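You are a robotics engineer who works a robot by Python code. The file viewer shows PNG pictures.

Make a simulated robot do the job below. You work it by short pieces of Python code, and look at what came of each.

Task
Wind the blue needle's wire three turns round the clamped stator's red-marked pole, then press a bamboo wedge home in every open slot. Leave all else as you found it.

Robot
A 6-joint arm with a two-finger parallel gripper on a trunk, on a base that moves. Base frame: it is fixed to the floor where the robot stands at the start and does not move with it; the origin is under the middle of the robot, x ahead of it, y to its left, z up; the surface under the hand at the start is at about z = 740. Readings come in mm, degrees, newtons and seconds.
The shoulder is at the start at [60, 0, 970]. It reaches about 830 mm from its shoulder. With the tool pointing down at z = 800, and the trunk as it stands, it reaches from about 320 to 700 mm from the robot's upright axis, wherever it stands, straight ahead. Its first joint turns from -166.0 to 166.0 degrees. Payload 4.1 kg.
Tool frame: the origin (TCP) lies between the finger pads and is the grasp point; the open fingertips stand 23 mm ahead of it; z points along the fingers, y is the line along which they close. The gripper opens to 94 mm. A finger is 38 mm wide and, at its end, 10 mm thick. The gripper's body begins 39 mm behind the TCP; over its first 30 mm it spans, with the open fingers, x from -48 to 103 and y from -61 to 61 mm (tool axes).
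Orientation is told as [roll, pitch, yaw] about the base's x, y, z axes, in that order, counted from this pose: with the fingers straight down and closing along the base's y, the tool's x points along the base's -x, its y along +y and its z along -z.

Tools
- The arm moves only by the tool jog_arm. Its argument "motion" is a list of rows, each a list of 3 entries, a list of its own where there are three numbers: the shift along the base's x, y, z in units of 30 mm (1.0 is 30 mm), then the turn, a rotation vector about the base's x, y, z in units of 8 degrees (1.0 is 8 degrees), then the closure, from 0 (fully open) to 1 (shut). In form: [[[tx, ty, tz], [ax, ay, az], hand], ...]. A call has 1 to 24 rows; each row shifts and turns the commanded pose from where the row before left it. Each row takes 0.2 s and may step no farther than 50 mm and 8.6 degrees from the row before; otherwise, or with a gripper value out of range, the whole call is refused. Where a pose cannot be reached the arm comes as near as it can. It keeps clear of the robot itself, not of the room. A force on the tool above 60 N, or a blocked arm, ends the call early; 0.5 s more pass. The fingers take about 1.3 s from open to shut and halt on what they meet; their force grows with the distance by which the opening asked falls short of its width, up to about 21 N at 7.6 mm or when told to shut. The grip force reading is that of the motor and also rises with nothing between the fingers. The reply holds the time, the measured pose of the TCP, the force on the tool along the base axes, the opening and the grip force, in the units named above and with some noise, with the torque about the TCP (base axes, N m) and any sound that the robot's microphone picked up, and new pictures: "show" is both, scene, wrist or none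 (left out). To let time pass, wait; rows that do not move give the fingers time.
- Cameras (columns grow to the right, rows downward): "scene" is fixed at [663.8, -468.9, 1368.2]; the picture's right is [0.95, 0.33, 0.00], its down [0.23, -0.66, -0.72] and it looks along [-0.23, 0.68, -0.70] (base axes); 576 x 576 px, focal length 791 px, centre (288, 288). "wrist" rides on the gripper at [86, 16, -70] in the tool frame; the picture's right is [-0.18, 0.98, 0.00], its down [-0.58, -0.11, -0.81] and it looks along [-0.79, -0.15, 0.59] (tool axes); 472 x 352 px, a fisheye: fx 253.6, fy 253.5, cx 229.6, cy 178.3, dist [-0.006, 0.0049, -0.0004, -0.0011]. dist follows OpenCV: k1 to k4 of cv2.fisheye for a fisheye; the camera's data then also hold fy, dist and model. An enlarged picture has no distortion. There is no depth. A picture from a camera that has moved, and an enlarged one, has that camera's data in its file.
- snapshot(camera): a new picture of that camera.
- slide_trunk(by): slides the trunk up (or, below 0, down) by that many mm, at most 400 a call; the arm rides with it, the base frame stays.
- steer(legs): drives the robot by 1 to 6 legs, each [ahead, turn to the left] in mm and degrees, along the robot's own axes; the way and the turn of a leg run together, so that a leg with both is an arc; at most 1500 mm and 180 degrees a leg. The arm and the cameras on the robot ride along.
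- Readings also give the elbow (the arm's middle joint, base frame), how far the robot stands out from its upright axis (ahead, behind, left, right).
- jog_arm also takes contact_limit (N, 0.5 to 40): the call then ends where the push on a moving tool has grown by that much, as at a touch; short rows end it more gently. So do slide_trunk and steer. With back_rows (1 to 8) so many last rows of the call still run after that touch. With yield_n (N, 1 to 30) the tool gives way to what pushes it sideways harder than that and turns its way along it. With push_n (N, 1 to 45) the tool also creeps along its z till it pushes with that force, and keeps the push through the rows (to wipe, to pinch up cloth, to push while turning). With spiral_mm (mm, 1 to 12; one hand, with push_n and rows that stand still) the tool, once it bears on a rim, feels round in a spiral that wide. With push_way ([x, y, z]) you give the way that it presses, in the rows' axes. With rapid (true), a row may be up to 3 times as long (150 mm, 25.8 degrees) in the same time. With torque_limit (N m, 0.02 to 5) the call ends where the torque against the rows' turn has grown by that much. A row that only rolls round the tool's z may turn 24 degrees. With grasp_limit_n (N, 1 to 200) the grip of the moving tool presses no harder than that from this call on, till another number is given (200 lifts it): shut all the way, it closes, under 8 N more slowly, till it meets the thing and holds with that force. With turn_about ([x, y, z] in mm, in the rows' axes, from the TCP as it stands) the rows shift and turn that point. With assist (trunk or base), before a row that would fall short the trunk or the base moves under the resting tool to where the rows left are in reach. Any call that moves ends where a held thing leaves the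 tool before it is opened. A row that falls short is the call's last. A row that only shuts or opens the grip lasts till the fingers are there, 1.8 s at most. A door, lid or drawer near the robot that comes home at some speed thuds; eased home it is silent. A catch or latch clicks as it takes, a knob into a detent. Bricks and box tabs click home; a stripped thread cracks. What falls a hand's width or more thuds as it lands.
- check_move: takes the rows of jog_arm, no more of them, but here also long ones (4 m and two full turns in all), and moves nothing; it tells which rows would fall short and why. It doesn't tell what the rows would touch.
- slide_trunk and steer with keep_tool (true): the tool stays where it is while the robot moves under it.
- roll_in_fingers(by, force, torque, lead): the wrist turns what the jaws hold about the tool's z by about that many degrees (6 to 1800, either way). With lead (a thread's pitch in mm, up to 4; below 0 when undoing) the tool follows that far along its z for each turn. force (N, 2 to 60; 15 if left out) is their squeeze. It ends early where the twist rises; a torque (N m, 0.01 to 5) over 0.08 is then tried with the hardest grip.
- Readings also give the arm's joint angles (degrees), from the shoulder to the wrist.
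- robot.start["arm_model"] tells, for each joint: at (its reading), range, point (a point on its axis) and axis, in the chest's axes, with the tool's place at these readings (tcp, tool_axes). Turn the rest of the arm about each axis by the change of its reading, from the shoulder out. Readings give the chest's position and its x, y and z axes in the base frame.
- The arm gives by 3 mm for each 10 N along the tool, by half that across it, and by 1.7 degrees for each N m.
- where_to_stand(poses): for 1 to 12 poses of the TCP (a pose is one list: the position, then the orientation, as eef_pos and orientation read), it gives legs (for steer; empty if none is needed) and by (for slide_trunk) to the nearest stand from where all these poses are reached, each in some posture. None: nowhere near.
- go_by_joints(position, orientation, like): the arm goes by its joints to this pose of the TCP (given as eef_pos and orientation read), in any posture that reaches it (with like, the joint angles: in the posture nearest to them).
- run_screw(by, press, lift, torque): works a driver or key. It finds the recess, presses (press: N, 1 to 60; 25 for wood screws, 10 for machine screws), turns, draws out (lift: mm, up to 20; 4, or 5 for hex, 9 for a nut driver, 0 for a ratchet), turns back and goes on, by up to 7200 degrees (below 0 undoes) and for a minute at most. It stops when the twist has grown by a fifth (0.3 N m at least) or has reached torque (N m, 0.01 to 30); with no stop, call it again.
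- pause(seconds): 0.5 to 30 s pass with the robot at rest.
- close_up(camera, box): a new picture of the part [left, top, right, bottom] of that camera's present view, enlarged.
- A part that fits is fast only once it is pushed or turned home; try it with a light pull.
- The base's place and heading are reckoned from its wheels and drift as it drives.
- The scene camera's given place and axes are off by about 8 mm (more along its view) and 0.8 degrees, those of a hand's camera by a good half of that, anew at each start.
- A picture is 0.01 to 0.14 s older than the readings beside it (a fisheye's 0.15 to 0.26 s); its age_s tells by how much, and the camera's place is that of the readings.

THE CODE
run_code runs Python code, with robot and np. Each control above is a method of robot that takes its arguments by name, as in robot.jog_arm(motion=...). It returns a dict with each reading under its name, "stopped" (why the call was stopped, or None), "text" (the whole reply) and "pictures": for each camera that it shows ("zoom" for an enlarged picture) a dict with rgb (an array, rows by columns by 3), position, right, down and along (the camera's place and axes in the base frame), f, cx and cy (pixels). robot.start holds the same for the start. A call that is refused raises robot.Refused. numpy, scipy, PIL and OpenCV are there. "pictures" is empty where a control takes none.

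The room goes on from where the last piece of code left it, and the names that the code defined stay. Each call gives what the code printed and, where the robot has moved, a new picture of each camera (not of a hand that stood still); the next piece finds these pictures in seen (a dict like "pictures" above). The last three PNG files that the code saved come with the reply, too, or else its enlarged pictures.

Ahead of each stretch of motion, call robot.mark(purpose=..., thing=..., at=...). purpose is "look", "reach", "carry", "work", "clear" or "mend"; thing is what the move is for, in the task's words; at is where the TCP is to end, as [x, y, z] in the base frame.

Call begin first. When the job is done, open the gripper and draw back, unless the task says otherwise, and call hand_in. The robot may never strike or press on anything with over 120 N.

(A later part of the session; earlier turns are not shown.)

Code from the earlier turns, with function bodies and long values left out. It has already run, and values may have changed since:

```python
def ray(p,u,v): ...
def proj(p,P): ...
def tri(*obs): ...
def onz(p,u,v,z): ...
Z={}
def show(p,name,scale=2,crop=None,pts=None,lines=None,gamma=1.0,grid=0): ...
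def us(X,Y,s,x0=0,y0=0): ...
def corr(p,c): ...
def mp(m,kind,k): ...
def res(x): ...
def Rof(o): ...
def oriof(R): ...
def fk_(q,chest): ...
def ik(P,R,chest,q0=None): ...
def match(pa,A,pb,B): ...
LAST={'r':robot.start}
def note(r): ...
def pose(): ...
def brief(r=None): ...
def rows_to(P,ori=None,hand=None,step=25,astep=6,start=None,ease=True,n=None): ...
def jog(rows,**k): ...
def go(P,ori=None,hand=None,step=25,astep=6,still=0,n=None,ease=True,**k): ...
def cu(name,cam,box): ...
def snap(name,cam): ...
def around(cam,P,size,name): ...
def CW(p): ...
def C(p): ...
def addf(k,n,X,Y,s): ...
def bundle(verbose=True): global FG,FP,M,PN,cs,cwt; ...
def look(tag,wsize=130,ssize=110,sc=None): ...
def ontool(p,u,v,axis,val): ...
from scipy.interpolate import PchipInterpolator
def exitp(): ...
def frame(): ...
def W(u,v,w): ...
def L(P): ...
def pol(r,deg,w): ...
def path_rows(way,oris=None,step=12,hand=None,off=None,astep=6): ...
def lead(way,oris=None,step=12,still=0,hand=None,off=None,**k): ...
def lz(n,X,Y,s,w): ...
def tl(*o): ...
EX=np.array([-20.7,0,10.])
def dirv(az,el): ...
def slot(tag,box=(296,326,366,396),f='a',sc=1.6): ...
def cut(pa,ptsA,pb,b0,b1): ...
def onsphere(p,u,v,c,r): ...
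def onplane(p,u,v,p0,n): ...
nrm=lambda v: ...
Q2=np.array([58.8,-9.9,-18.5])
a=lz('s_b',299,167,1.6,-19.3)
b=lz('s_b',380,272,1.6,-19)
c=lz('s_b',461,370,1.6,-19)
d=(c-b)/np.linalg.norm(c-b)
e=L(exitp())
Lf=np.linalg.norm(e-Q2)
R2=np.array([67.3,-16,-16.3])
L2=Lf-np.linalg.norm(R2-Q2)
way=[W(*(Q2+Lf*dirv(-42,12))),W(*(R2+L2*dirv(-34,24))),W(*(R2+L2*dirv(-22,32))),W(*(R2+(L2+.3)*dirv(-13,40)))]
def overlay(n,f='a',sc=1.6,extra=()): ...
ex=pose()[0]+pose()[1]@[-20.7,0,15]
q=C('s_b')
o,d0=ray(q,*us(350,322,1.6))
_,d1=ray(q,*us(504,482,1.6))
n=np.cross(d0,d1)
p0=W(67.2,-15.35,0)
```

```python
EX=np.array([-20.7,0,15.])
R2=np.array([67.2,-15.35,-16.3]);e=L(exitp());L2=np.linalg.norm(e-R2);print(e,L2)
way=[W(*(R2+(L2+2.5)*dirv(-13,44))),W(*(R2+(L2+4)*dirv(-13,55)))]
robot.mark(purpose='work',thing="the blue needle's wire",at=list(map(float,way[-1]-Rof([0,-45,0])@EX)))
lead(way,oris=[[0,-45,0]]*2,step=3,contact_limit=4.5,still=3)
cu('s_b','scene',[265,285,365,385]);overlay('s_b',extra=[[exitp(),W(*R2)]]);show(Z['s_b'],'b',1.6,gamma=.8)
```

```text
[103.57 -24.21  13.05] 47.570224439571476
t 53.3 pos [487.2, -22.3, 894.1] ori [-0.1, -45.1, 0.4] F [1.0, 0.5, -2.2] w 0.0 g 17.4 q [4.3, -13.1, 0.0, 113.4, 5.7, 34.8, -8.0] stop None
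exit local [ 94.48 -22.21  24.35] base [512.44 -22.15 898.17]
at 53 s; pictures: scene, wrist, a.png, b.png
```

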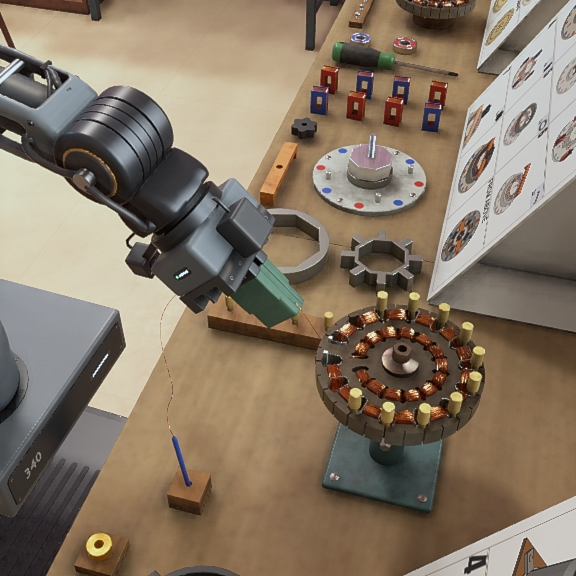

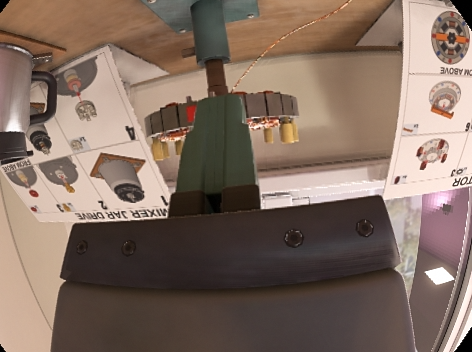

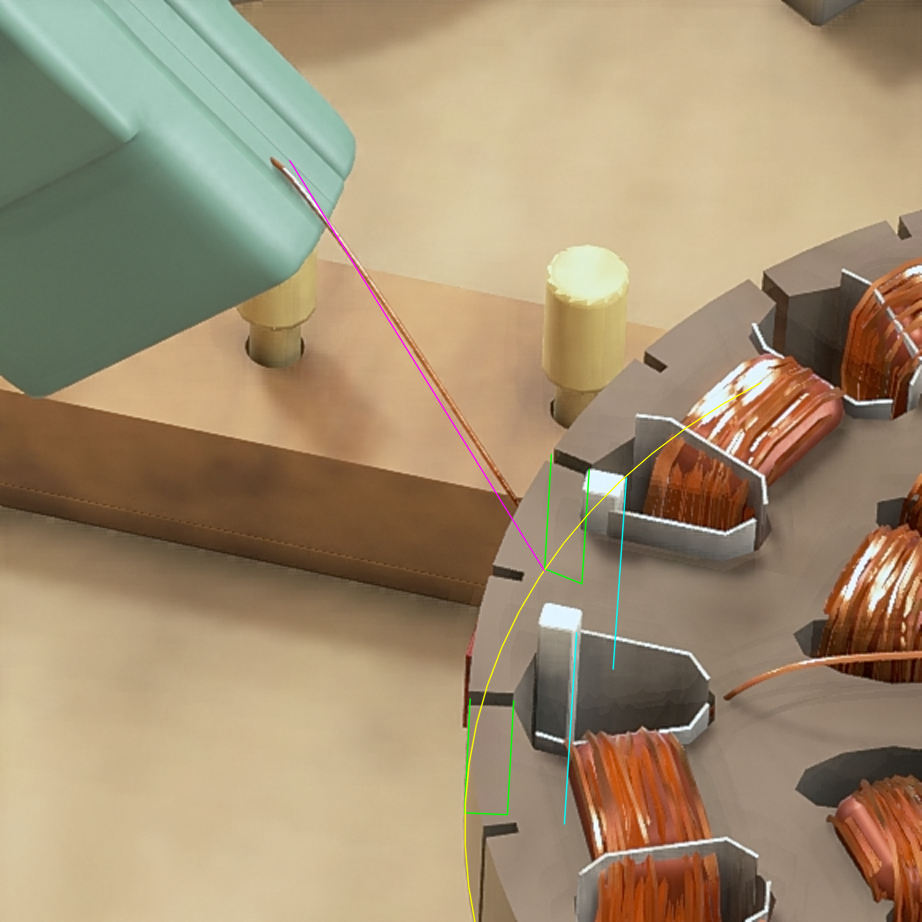

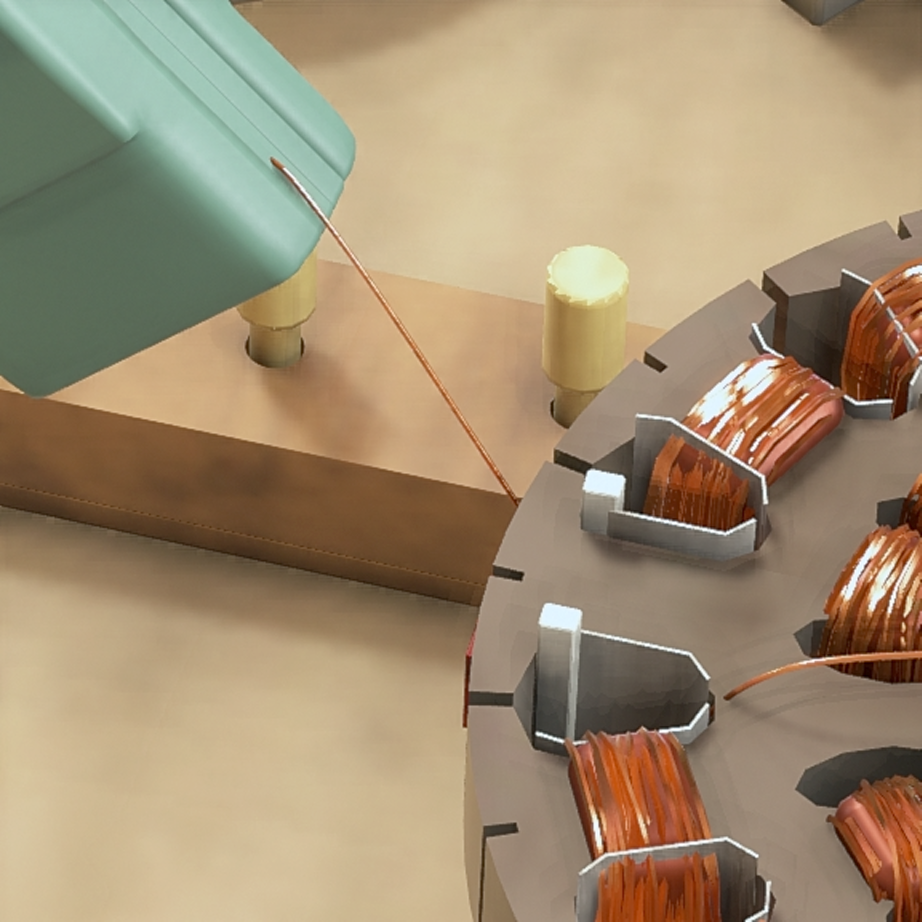

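```python
CO=np.array([-20.7,0,23.5]);EX=CO.copy()
S2=np.array([63,-13.8,-16.5]);Lc=np.linalg.norm(L(exitp())-S2);print(L(exitp()),Lc)
way=[W(*(S2+(Lc+.5)*dirv(-13,68))),W(*(S2+(Lc+1.5)*dirv(-13,82))),W(*(S2+(Lc+2.5)*dirv(-13,96)))]
oris=[[0,-40,0],[0,-34,0],[0,-28,0]]
robot.mark(purpose='work',thing="the blue needle's wire",at=list(map(float,way[-1]-Rof(oris[-1])@EX)))
lead(way,oris=oris,step=4,contact_limit=4.5,still=3)
cu('s_b','scene',[285,280,375,370]);overlay('s_b',extra=[[exitp(),W(*Q2)]]);show(Z['s_b'],'b',1.6,gamma=.8)
around('wrist',W(60,-5,-5),90,'w_a');show(Z['w_a'],'c',2,gamma=.7)
```

```text
[ 88.47 -21.85  18.35] 43.91169072229691
t 56.1 pos [519.1, -29.0, 917.5] ori [0.0, -28.2, -0.3] F [0.4, -0.3, 1.1] w 0.0 g 17.3 q [4.4, 0.5, 0.0, 90.9, 2.1, 60.5, -4.6] stop None
exit local [ 59.01 -12.87  32.75] base [548.45 -29.15 906.57]
at 56 s; pictures: scene, wrist, a.png, b.png, c.png
```

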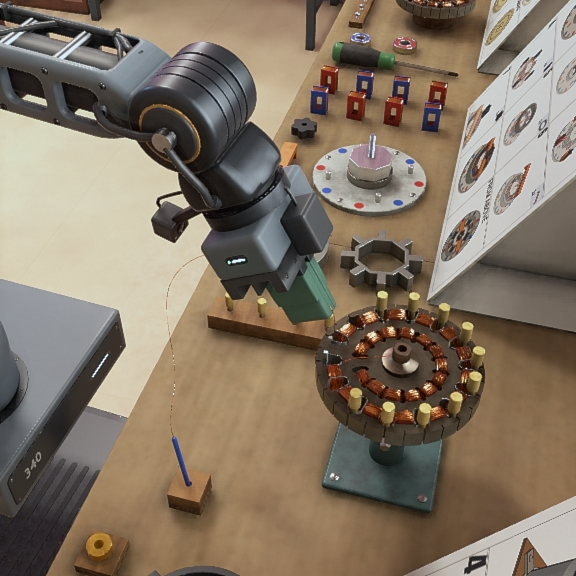

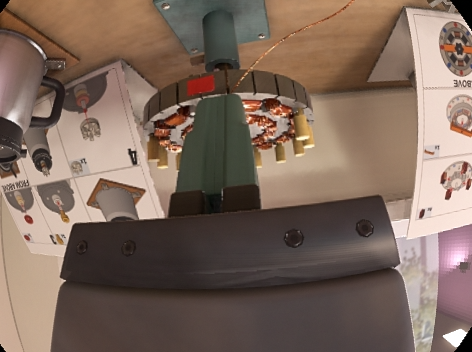

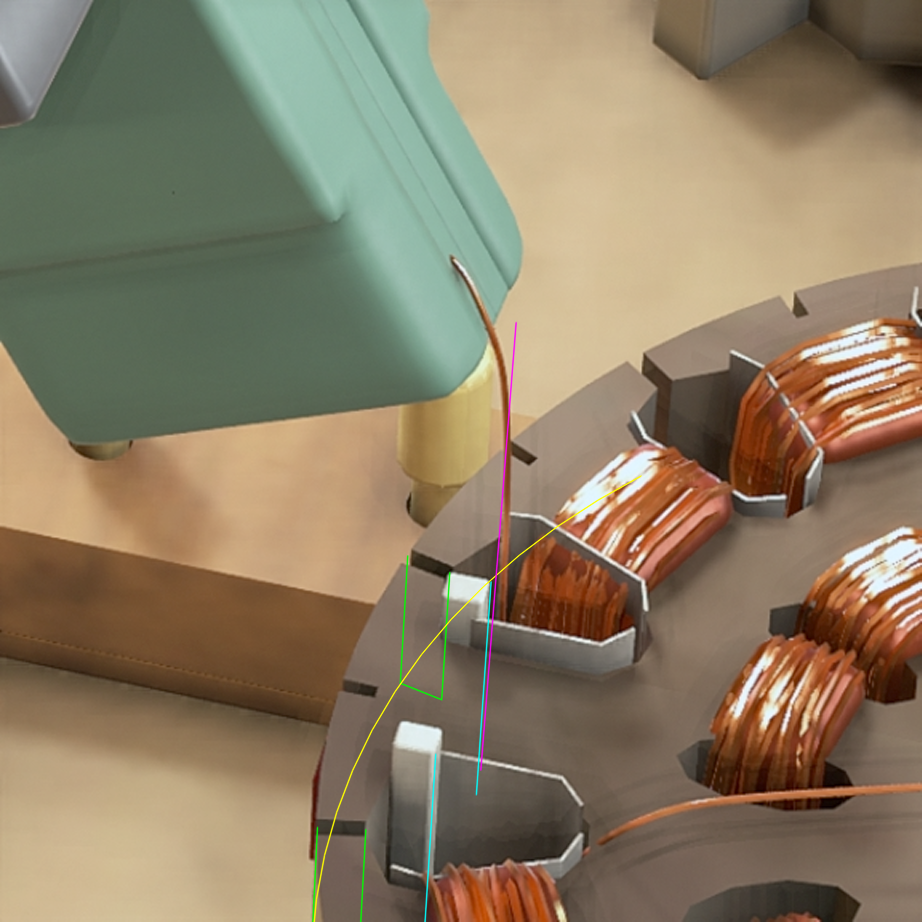

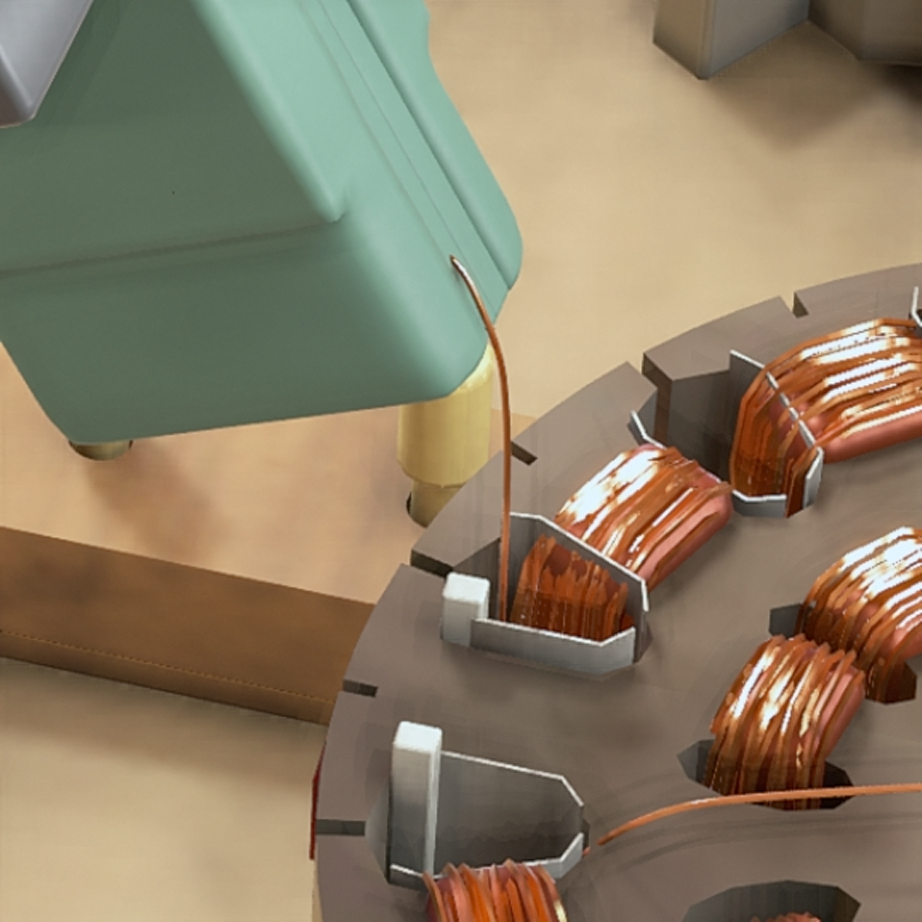

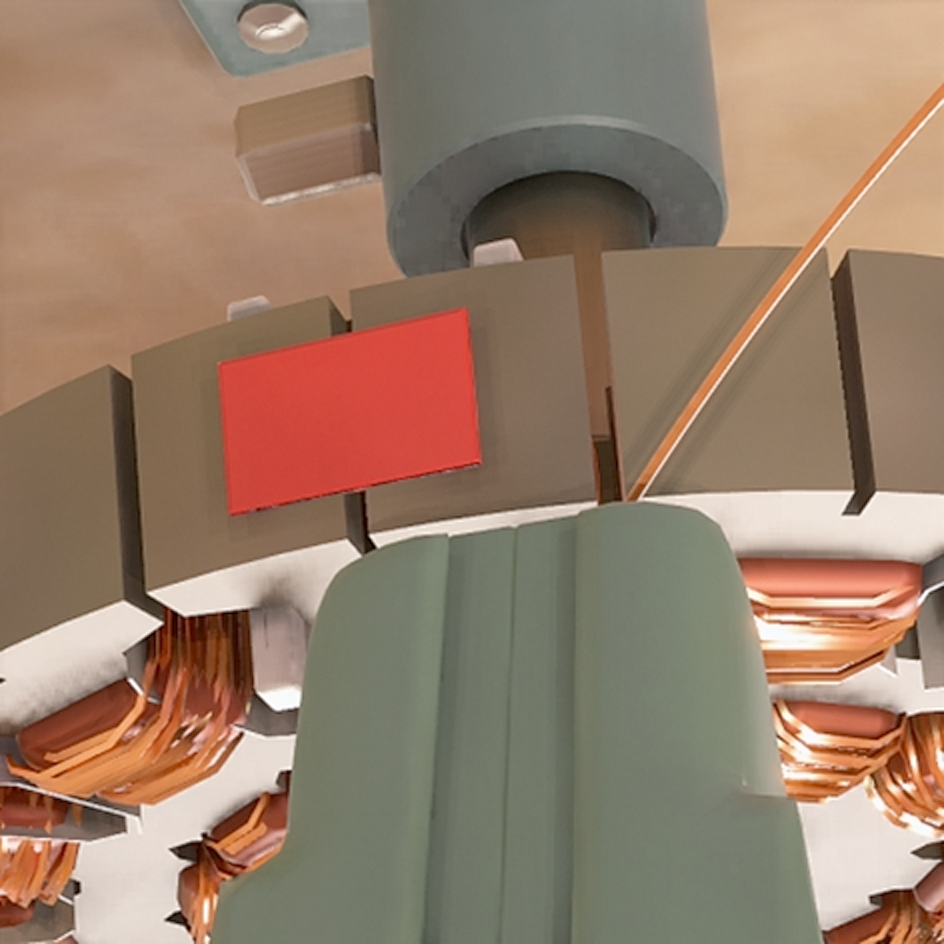

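```python
way=[W(55,-8,37),W(53,-5,44)]
robot.mark(purpose='work',thing="the blue needle's wire",at=list(map(float,way[-1]-Rof([0,-28,0])@EX)))
lead(way,oris=[[0,-28,0]]*2,step=1.5,contact_limit=3,still=2)
r=note(robot.pause(seconds=0.5));brief()
cu('s_b','scene',[285,280,375,370]);show(Z['s_b'],'b',1.6,gamma=.8)
```

```text
t 59.0 pos [525.2, -36.2, 923.3] ori [0.0, -27.9, 0.1] F [0.9, -0.4, -1.5] w 0.0 g 16.7 q [5.4, 2.1, 0.0, 87.8, 3.0, 62.4, -6.3] stop stopped in row 12: the force on the tool changed by as much as was asked; the commanded pose now lies on the row's line, as far along as the tool got
exit local [53.43 -5.5  38.39] base [554.49 -36.15 912.22]
t 59.6 pos [525.2, -36.2, 923.2] ori [0.0, -27.9, 0.1] F [-0.8, -0.2, -0.6] w 0.0 g 17.0 q [5.4, 2.0, 0.0, 87.9, 3.0, 62.3, -6.3] stop None
at 60 s; pictures: scene, wrist, b.png
```

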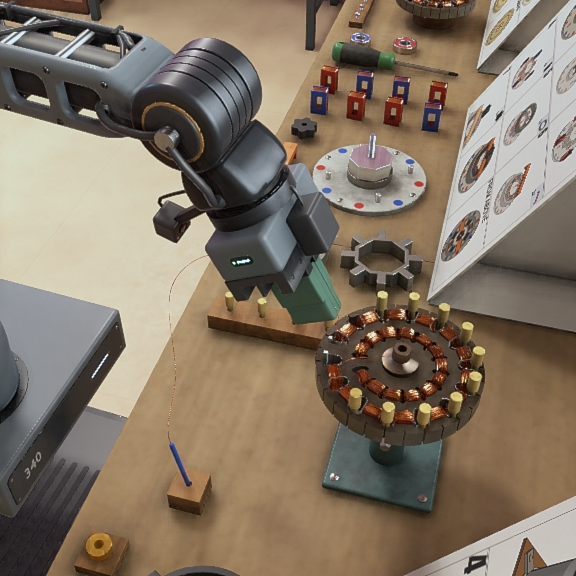

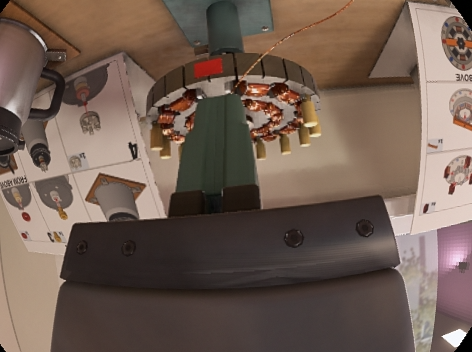

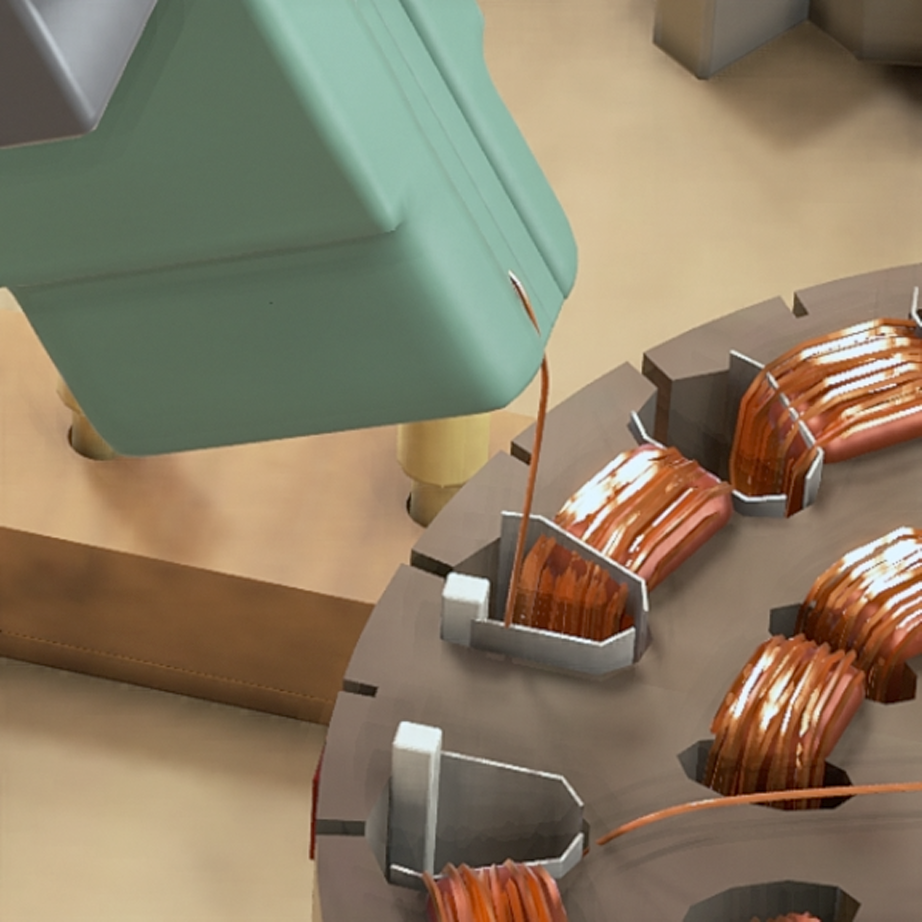

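```python
U=np.array([55.5,-7.3,.3]);Lf=38.6
way=[W(*(U+Lf*nrm(d))) for d in[(-3,13,36),(-3.5,23,31),(-4,31,23)]]
robot.mark(purpose='work',thing="the blue needle's wire",at=list(map(float,way[-1]-Rof([0,-28,0])@EX)))
lead(way,oris=[[0,-28,0]]*3,step=4,contact_limit=5,still=3)
cu('s_b','scene',[285,300,375,390]);show(Z['s_b'],'a',1.6,gamma=.8)
cu('s_a','scene',[130,250,390,510]);show(Z['s_a'],'b',1.7,gamma=.8)
snap('w3','wrist');show(Z['w3'],'c',2.5,gamma=.8)
```

```text
t 62.3 pos [528.7, -64.2, 908.4] ori [0.1, -27.9, -0.2] F [-0.2, 1.2, -1.0] w 0.0 g 17.7 q [9.5, 3.2, 0.0, 89.1, 5.1, 60.3, -10.7] stop None
exit local [51.77 22.78 23.49] base [557.99 -64.26 897.32]
at 62 s; pictures: scene, wrist, a.png, b.png, c.png
```

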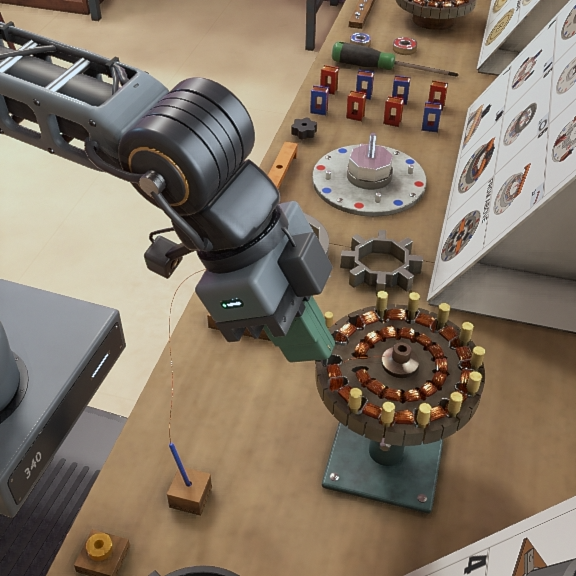

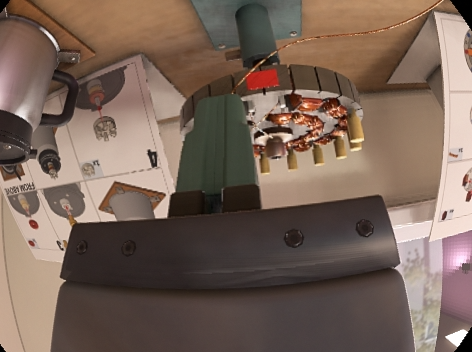

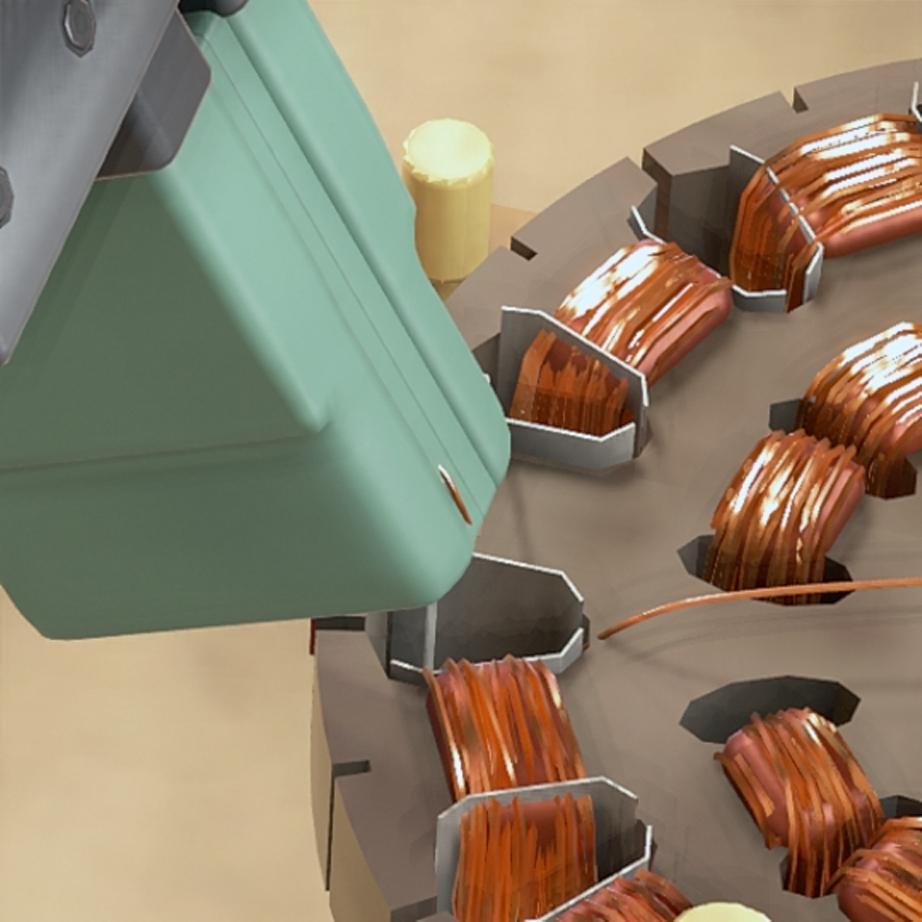

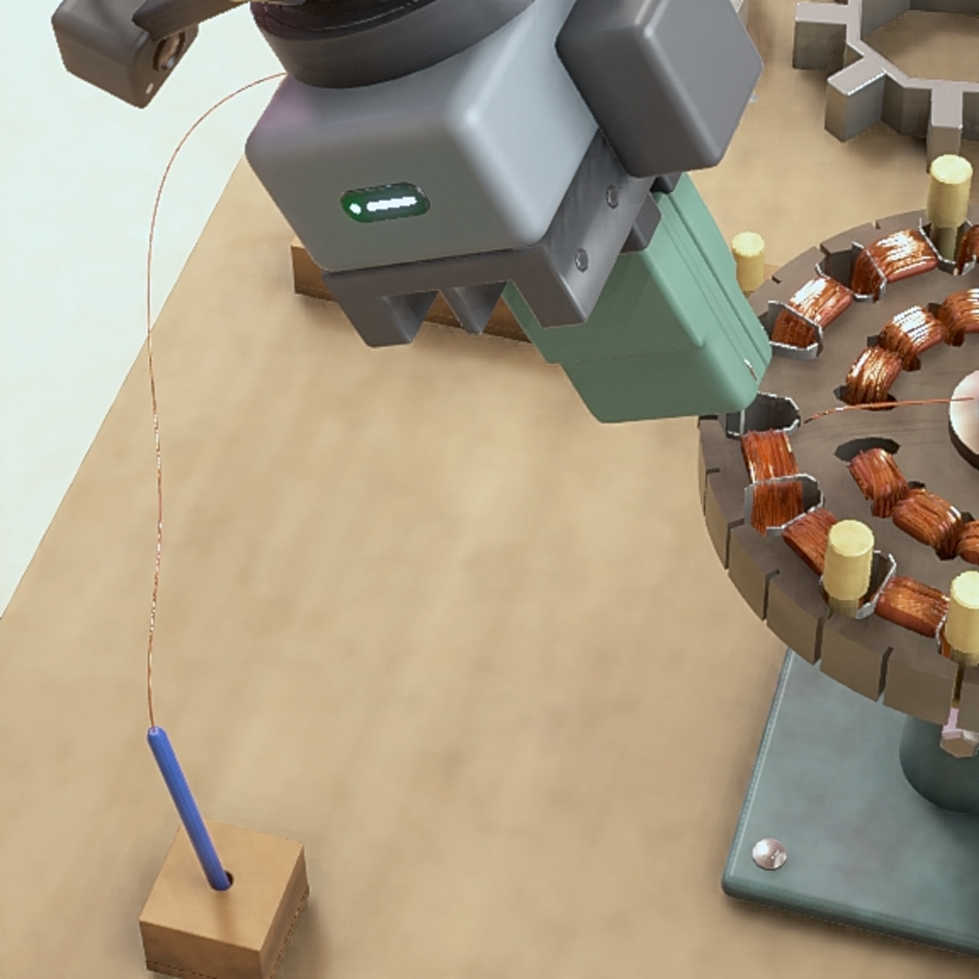

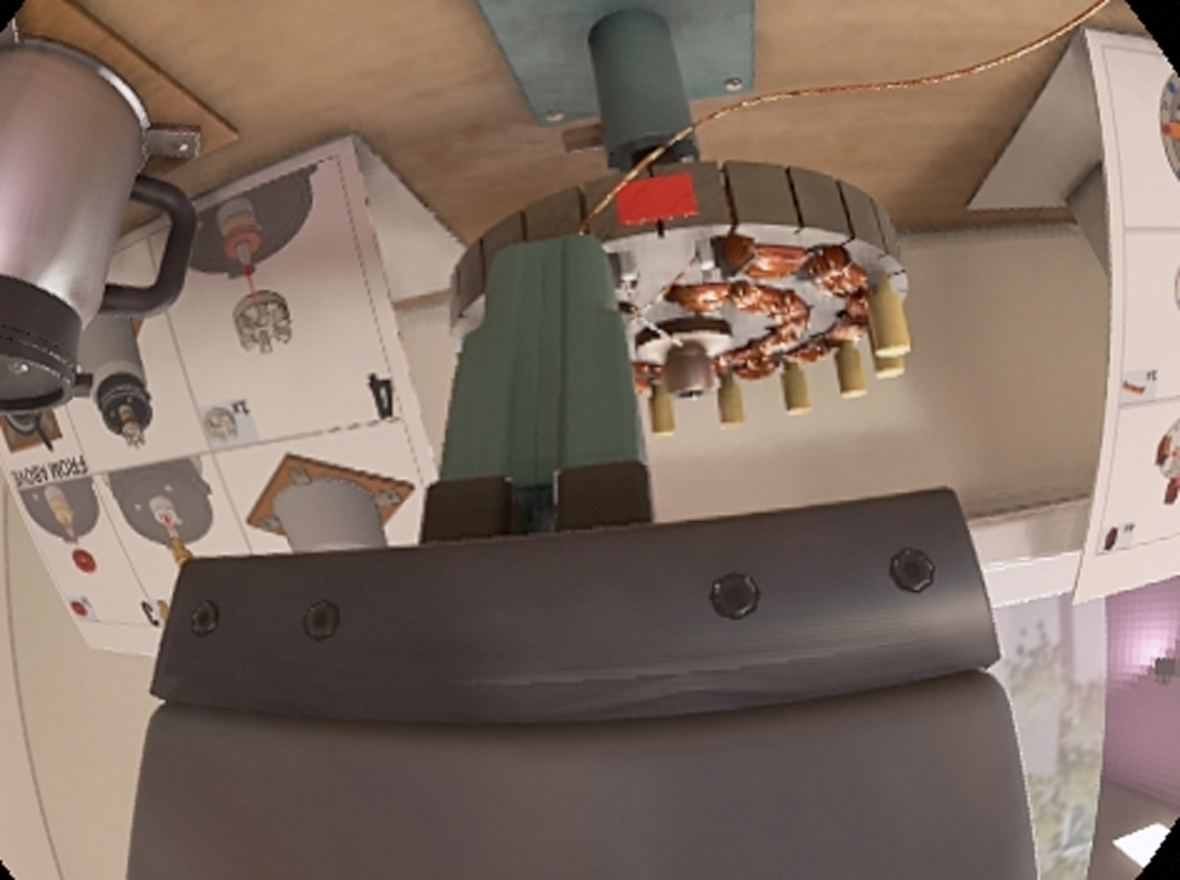

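```python
robot.mark(purpose='reach',thing="the blue needle's wire",at=[485,-45,940])
jog([[[0,0,0],[0,0,0],0.72]])
lead([[515,-62,934],[485,-45,942]],oris=[[0,-28,0]]*2,off=[0,0,0],step=14,hand=0.55,still=1)
cu('s_b','scene',[275,300,375,400]);show(Z['s_b'],'a',1.6,gamma=.8)
cu('s_a','scene',[150,280,380,510]);show(Z['s_a'],'b',1.7,gamma=.8)
snap('w3','wrist');show(Z['w3'],'c',2.5,gamma=.8)
```

```text
t 65.1 pos [485.0, -45.8, 942.2] ori [0.1, -28.0, -0.2] F [0.0, -0.8, 0.5] w 41.8 g 0.1 q [7.5, -4.7, 0.0, 92.0, 3.8, 65.1, -8.1] stop None
exit local [94.16  1.57 57.34] base [514.31 -45.86 931.17]
at 66 s; pictures: scene, wrist, a.png, b.png, c.png
```

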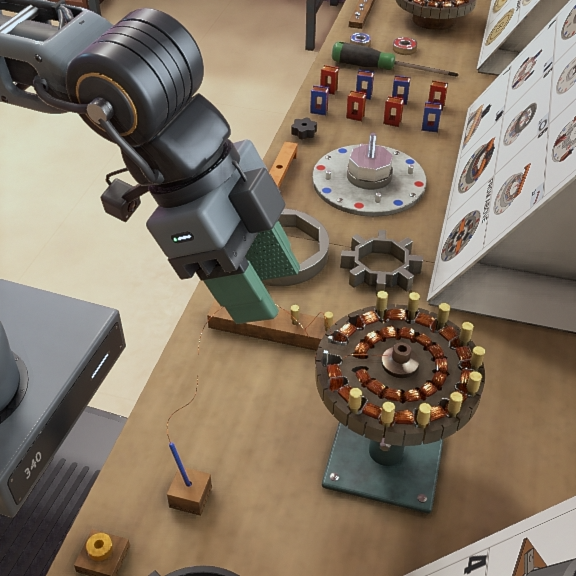

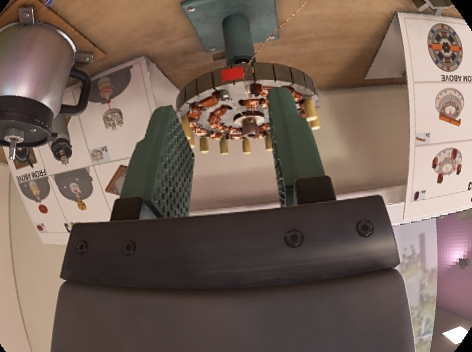

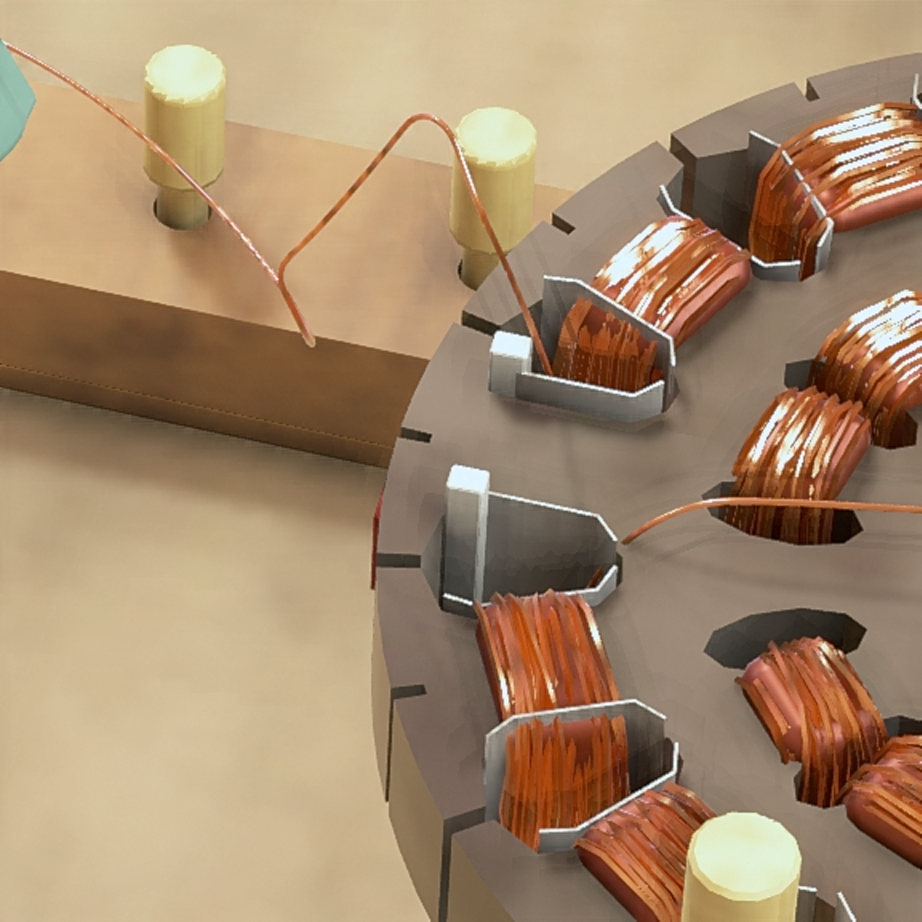

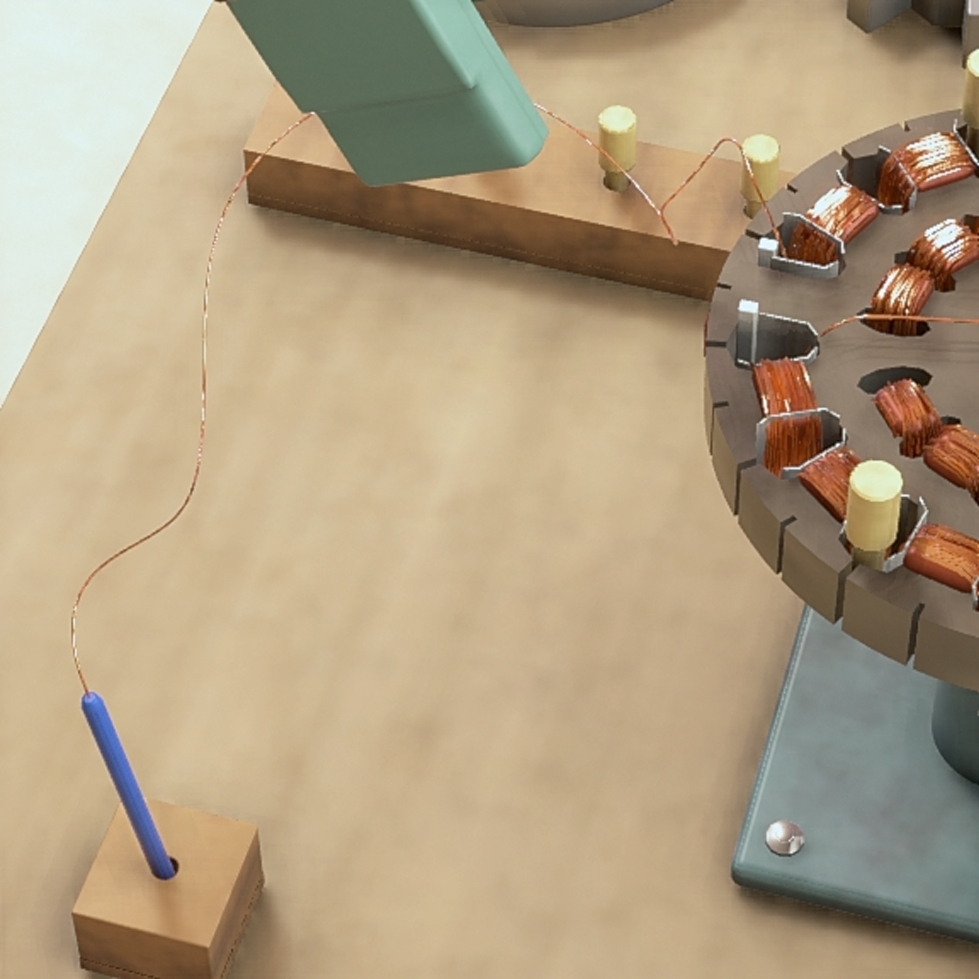

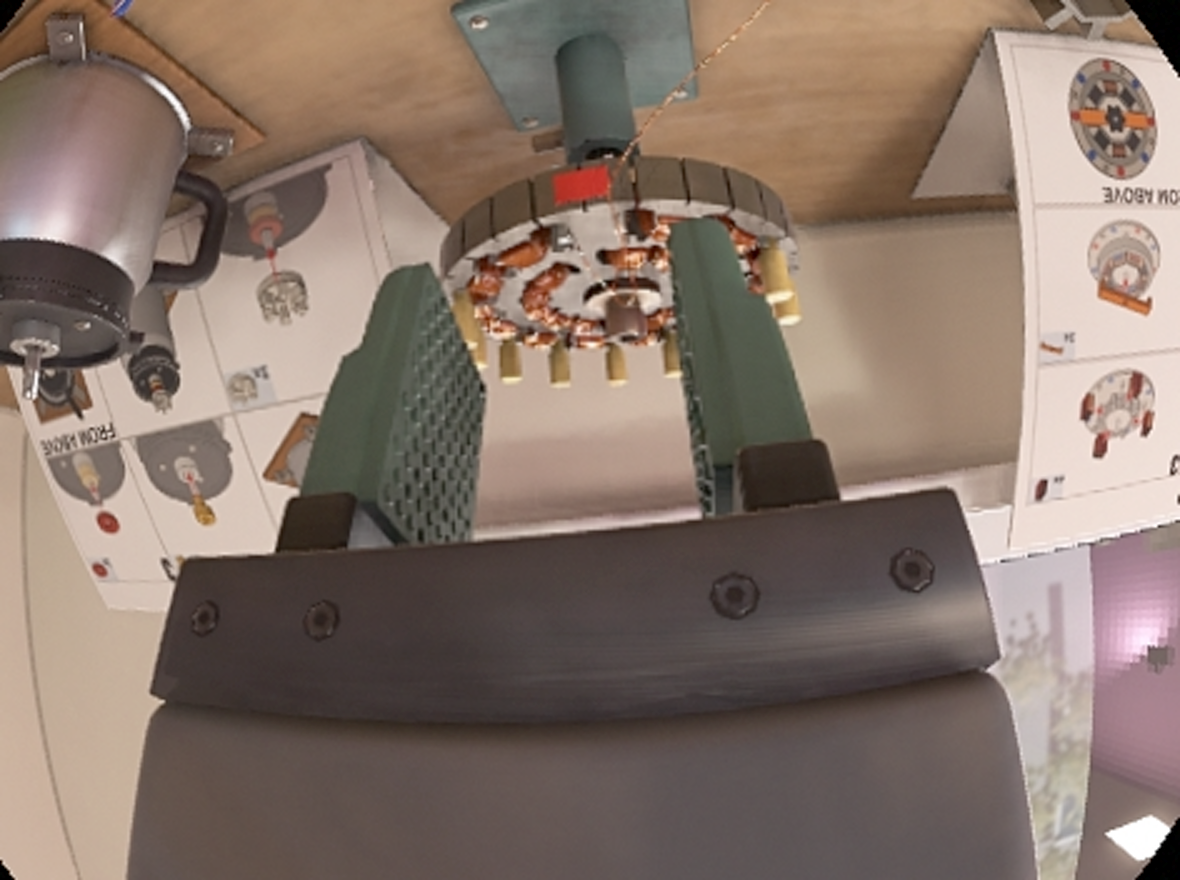

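```python
cu('w_a','wrist',[200,0,340,140]);show(Z['w_a'],'a',2.2,gamma=.8)
cu('w_b','wrist',[215,50,285,120]);show(Z['w_b'],'b',2.2,gamma=.8)
```

```text
at 66 s; pictures: a.png, b.png
```

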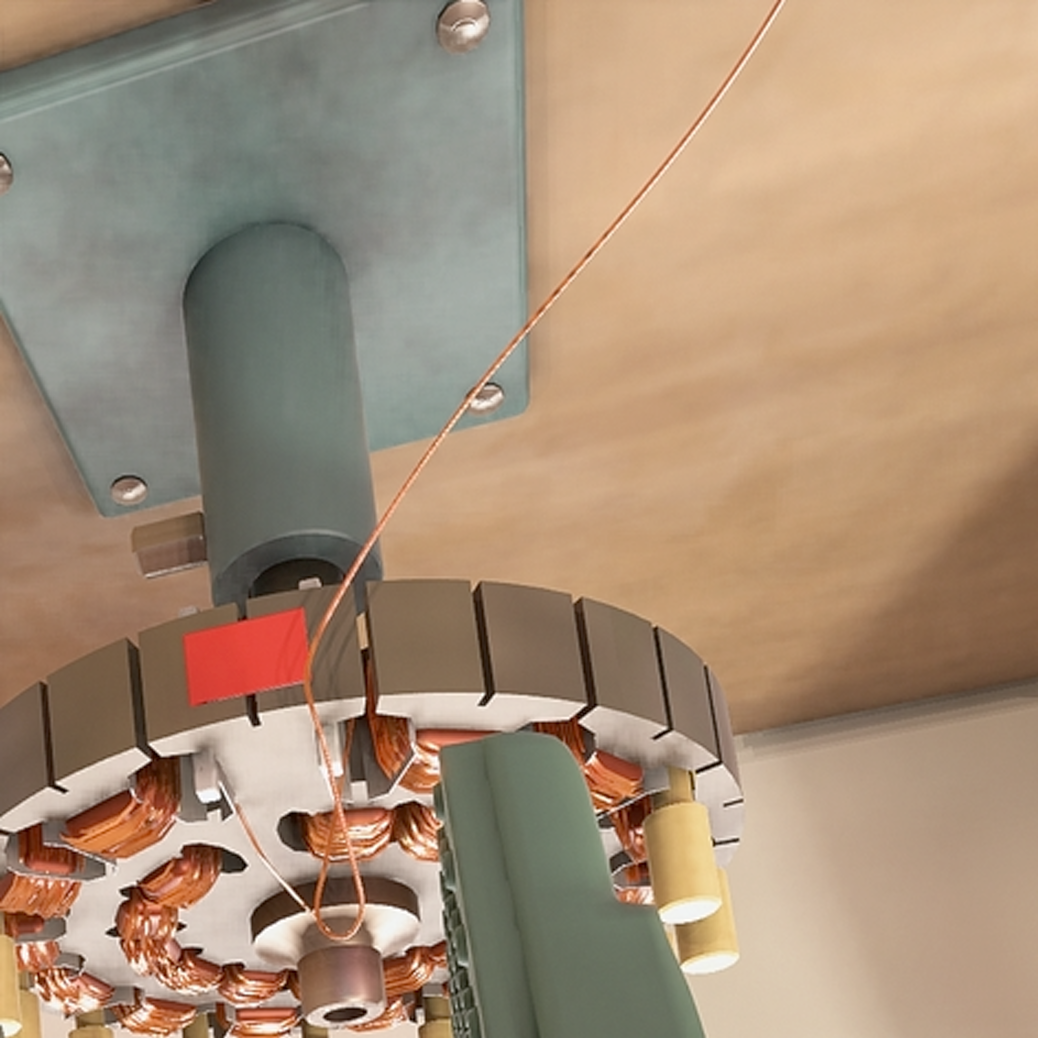

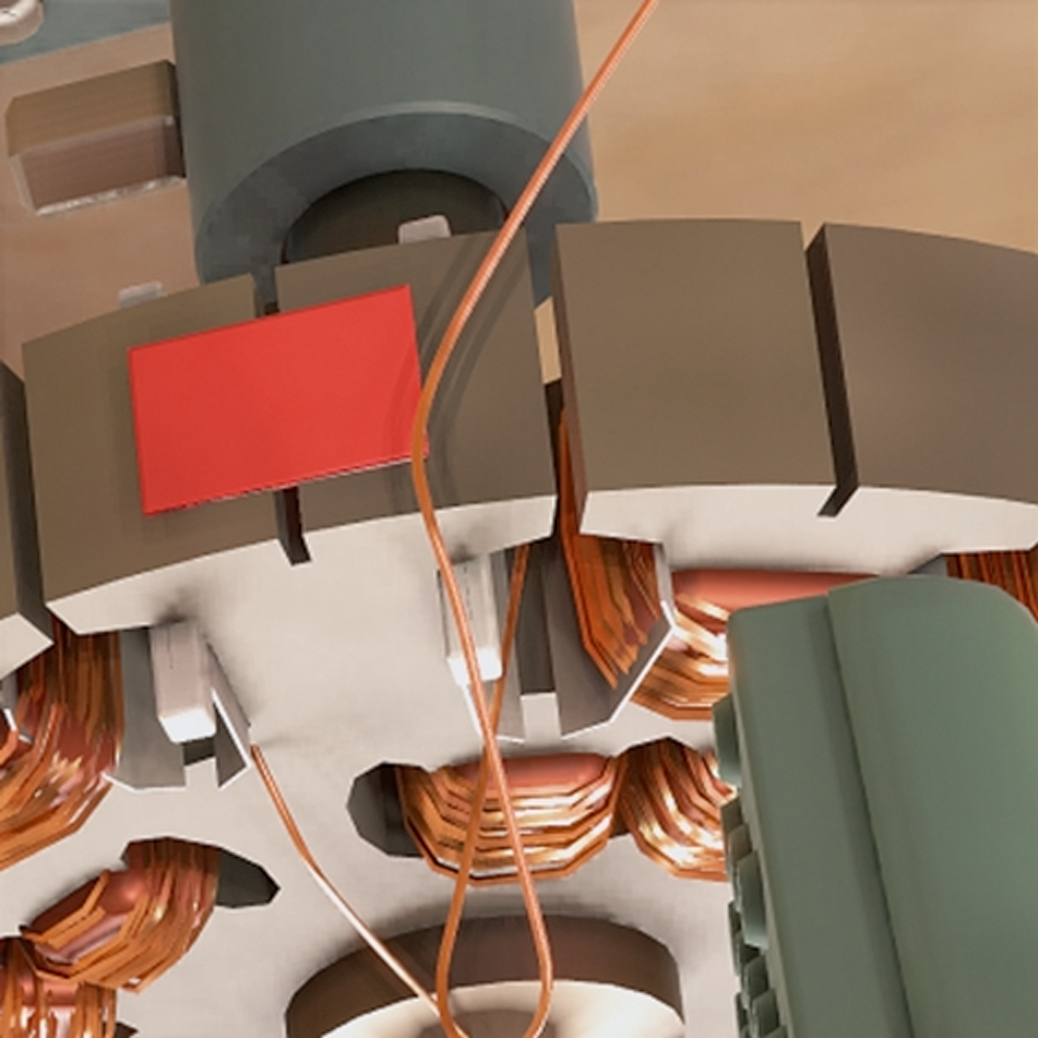

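```python
def dens(A,n=200):
    A=np.array(A,float);s=np.r_[0,np.cumsum(np.linalg.norm(np.diff(A,axis=0),axis=1))];return PchipInterpolator(s,A)(np.linspace(0,s[-1],n))
def curve3d(pa,A,pb,B,n=160):
    A=dens(A,n);B=dens(B,n);ra=[ray(pa,*a) for a in A];rb=[ray(pb,*b) for b in B]
    oa=ra[0][0];ob=rb[0][0];da=np.array([r[1] for r in ra]);db=np.array([r[1] for r in rb])
    cr=np.cross(da[:,None],db[None]);E=np.abs(cr@(ob-oa))/np.linalg.norm(cr,axis=2)
    E=E+0.15
    D=np.full((n,n),np.inf);D[0,:]=E[0];D[:,0]=E[:,0];D[0,n//6:]=np.inf;D[n//6:,0]=np.inf
    for i in range(1,n):
        for j in range(1,n):D[i,j]=E[i,j]+min(D[i-1,j-1],D[i-1,j],D[i,j-1])
    c=[(D[n-1,j]/(n+j),n-1,j) for j in range(n//2,n)]+[(D[i,n-1]/(n+i),i,n-1) for i in range(n//2,n)];_,i,j=min(c);path=[]
    while i>0 and j>0:
        path.append((i,j));_,i,j=min((D[i-1,j-1],i-1,j-1),(D[i-1,j],i-1,j),(D[i,j-1],i,j-1))
    path=path[::-1];X=np.array([tri((pa,*A[i]),(pb,*B[j]))[0] for i,j in path]);e=np.array([E[i,j]-.15 for i,j in path])
    from scipy.ndimage import gaussian_filter1d
    X=gaussian_filter1d(X,1.5,axis=0,mode='nearest');s=np.r_[0,np.cumsum(np.linalg.norm(np.diff(X,axis=0),axis=1))]
    return X,s,e
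A=[us(X,Y,1.6) for X,Y in[(550,373),(520,298),(490,228),(465,165),(448,130),(425,116),(400,135),(350,192),(300,243),(282,270),(290,300),(305,335),(311,344),(300,322),(278,283),(240,235),(200,190),(150,143),(80,88),(5,42)]]
B=[us(X,Y,2.2) for X,Y in[(352,722),(342,775),(330,840),(318,900),(322,928),(340,938),(358,925),(360,890),(345,830),(325,750),(308,695),(312,650),(345,585),(400,497),(470,400),(560,288),(660,172),(730,80),(782,0)]]
X,s,e=curve3d(C('s_b'),A,C('w_a'),B)
for t in np.arange(0,s[-1],8):
    i=np.searchsorted(s,t);print(int(t),X[i],L(X[i]),round(e[i],2))
```

```text
0 [550.41 -33.82 877.99] [57.35 -8.09  4.16] 0.17
8 [548.77 -35.98 886.36] [59.13 -6.04 12.54] 0.12
16 [547.41 -37.94 893.35] [60.62 -4.18 19.53] 0.22
24 [544.08 -37.06 900.56] [63.88 -5.27 26.74] 0.08
32 [538.41 -33.03 903.57] [69.28 -9.66 29.75] 1.74
40 [533.6  -32.17 898.21] [ 74.02 -10.83  24.39] 0.33
48 [529.78 -33.34 891.1 ] [77.91 -9.91 17.27] 0.17
56 [526.04 -34.35 884.51] [81.71 -9.16 10.69] 0.17
64 [527.23 -35.43 876.52] [80.58 -8.    2.7 ] 0.21
72 [527.15 -32.76 869.82] [ 80.49 -10.67  -4.01] 1.79
80 [525.47 -27.28 863.39] [ 81.81 -16.24 -10.43] 1.86
88 [524.07 -22.4  857.91] [ 82.89 -21.21 -15.92] 1.64
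96 [522.6  -16.85 851.92] [ 84.   -26.84 -21.9 ] 1.04
104 [521.16 -11.26 846.17] [ 85.07 -32.51 -27.66] 0.13
112 [518.46  -5.57 842.15] [ 87.39 -38.36 -31.68] 0.15
120 [514.74   0.56 838.93] [ 90.7  -44.72 -34.9 ] 0.07
128 [509.35   6.63 837.23] [ 95.69 -51.14 -36.6 ] 0.06
136 [504.32  11.97 835.31] [100.36 -56.79 -38.52] 0.05
144 [500.32  17.9  830.99] [103.97 -62.96 -42.83] 0.03
at 66 s; pictures: none, as the robot has not moved
```

```python
EX=np.array([-20.7,0,11.])
G=np.array([np.interp(108,s,X[:,i]) for i in range(3)]);o=[0,-40,-52];Rg=Rof(o);print(G,G-Rg@EX)
way=[G-Rg[:,2]*38,G];oris=[o,o]
rows=path_rows(way,oris,step=14,hand=0.6);print(len(rows),robot.check_move(motion=rows)['text'])
print(ik(G-Rg@EX,Rg,np.array(LAST['r']['chest position']),LAST['r']['joint angles']))
Xt=(X-(G-Rg@EX))@Rg;print(Xt[np.searchsorted(s,[80,90,100,108,120,130,140])])
robot.mark(purpose='reach',thing="the blue needle's wire",at=list(map(float,G-Rg@EX)))
lead(way,oris,step=14,hand=0.6,still=1)
around('scene',G,120,'s_b');show(Z['s_b'],'a',1.6,gamma=.8,pts=proj(C('s_b'),exitp()))
cu('w_a','wrist',[140,50,320,230]);show(Z['w_a'],'b',2,gamma=.8,pts=proj(C('w_a'),exitp()))
```

```text
[520.12  -8.86 844.32] [506.     9.21 839.44]
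13 every row is in reach
(array([-14.77,   3.84,  -0.  , 103.64, -42.06,  61.85,  83.79]), np.float64(0.00023784688948187552))
[[-46.6   -7.12   7.84]
 [-37.7   -4.73   9.29]
 [-28.11  -1.93  10.69]
 [-20.53   0.03  10.97]
 [ -9.01   1.57   8.23]
 [  0.17   0.8    3.29]
 [  9.52   0.49   0.1 ]]
Traceback (most recent call last):
  File "code42", line 8, in <module>
    lead(way,oris,step=14,hand=0.6,still=1)
    ~~~~^^^^^^^^^^^^^^^^^^^^^^^^^^^^^^^^^^^
  File "code18", line 30, in lead
    r=jog(rows[i:i+24],**k)
  File "code10", line 19, in jog
    r=note(robot.jog_arm(motion=rows,**k));HAND['h']=rows[-1][2];return r
           ~~~~~~~~~~~~~^^^^^^^^^^^^^^^^^
Refused: row 2 steps farther than a row can; nothing moved
at 66 s; pictures: scene, wrist
```

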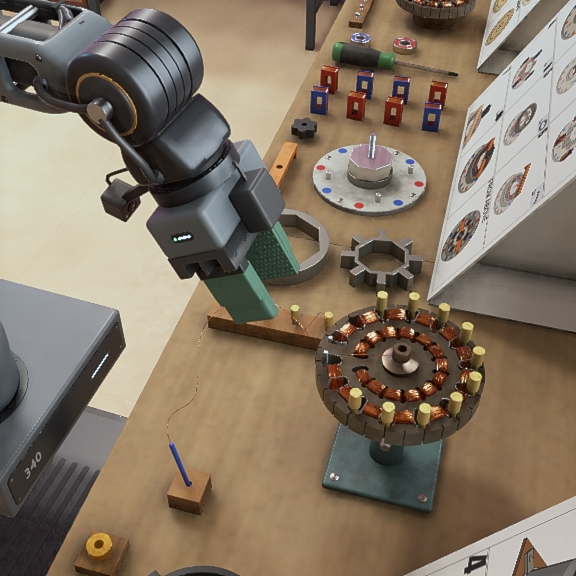

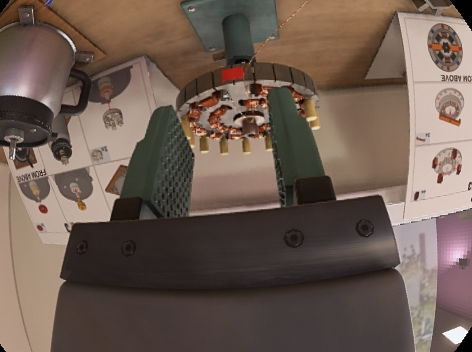

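```python
_pr=path_rows
def path_rows(way,oris=None,step=12,hand=None,off=None,astep=6):
    k=1.0
    while True:
        rows=_pr(way,oris,step*k,hand,off,astep*k)
        if max(np.linalg.norm(r[1]) for r in rows)*8<8.2 and max(np.linalg.norm(r[0]) for r in rows)*30<45: return rows
        k*=0.9
robot.mark(purpose='reach',thing="the blue needle's wire",at=list(map(float,G-Rg@EX)))
lead(way,oris,step=14,hand=0.6,still=1)
around('scene',G,120,'s_b');show(Z['s_b'],'a',1.6,gamma=.8,pts=proj(C('s_b'),exitp()))
cu('w_a','wrist',[140,50,320,230]);show(Z['w_a'],'b',2,gamma=.8,pts=proj(C('w_a'),exitp()))
```

```text
t 69.4 pos [505.6, 10.2, 838.5] ori [-0.3, -40.0, -51.4] F [0.9, -0.7, -0.2] w 38.0 g 0.0 q [-14.9, 3.8, 0.0, 103.8, -42.0, 61.7, 83.4] stop None
exit local [ 86.14 -36.09 -30.44] base [519.86  -7.75 843.38]
at 70 s; pictures: scene, wrist, a.png, b.png
```

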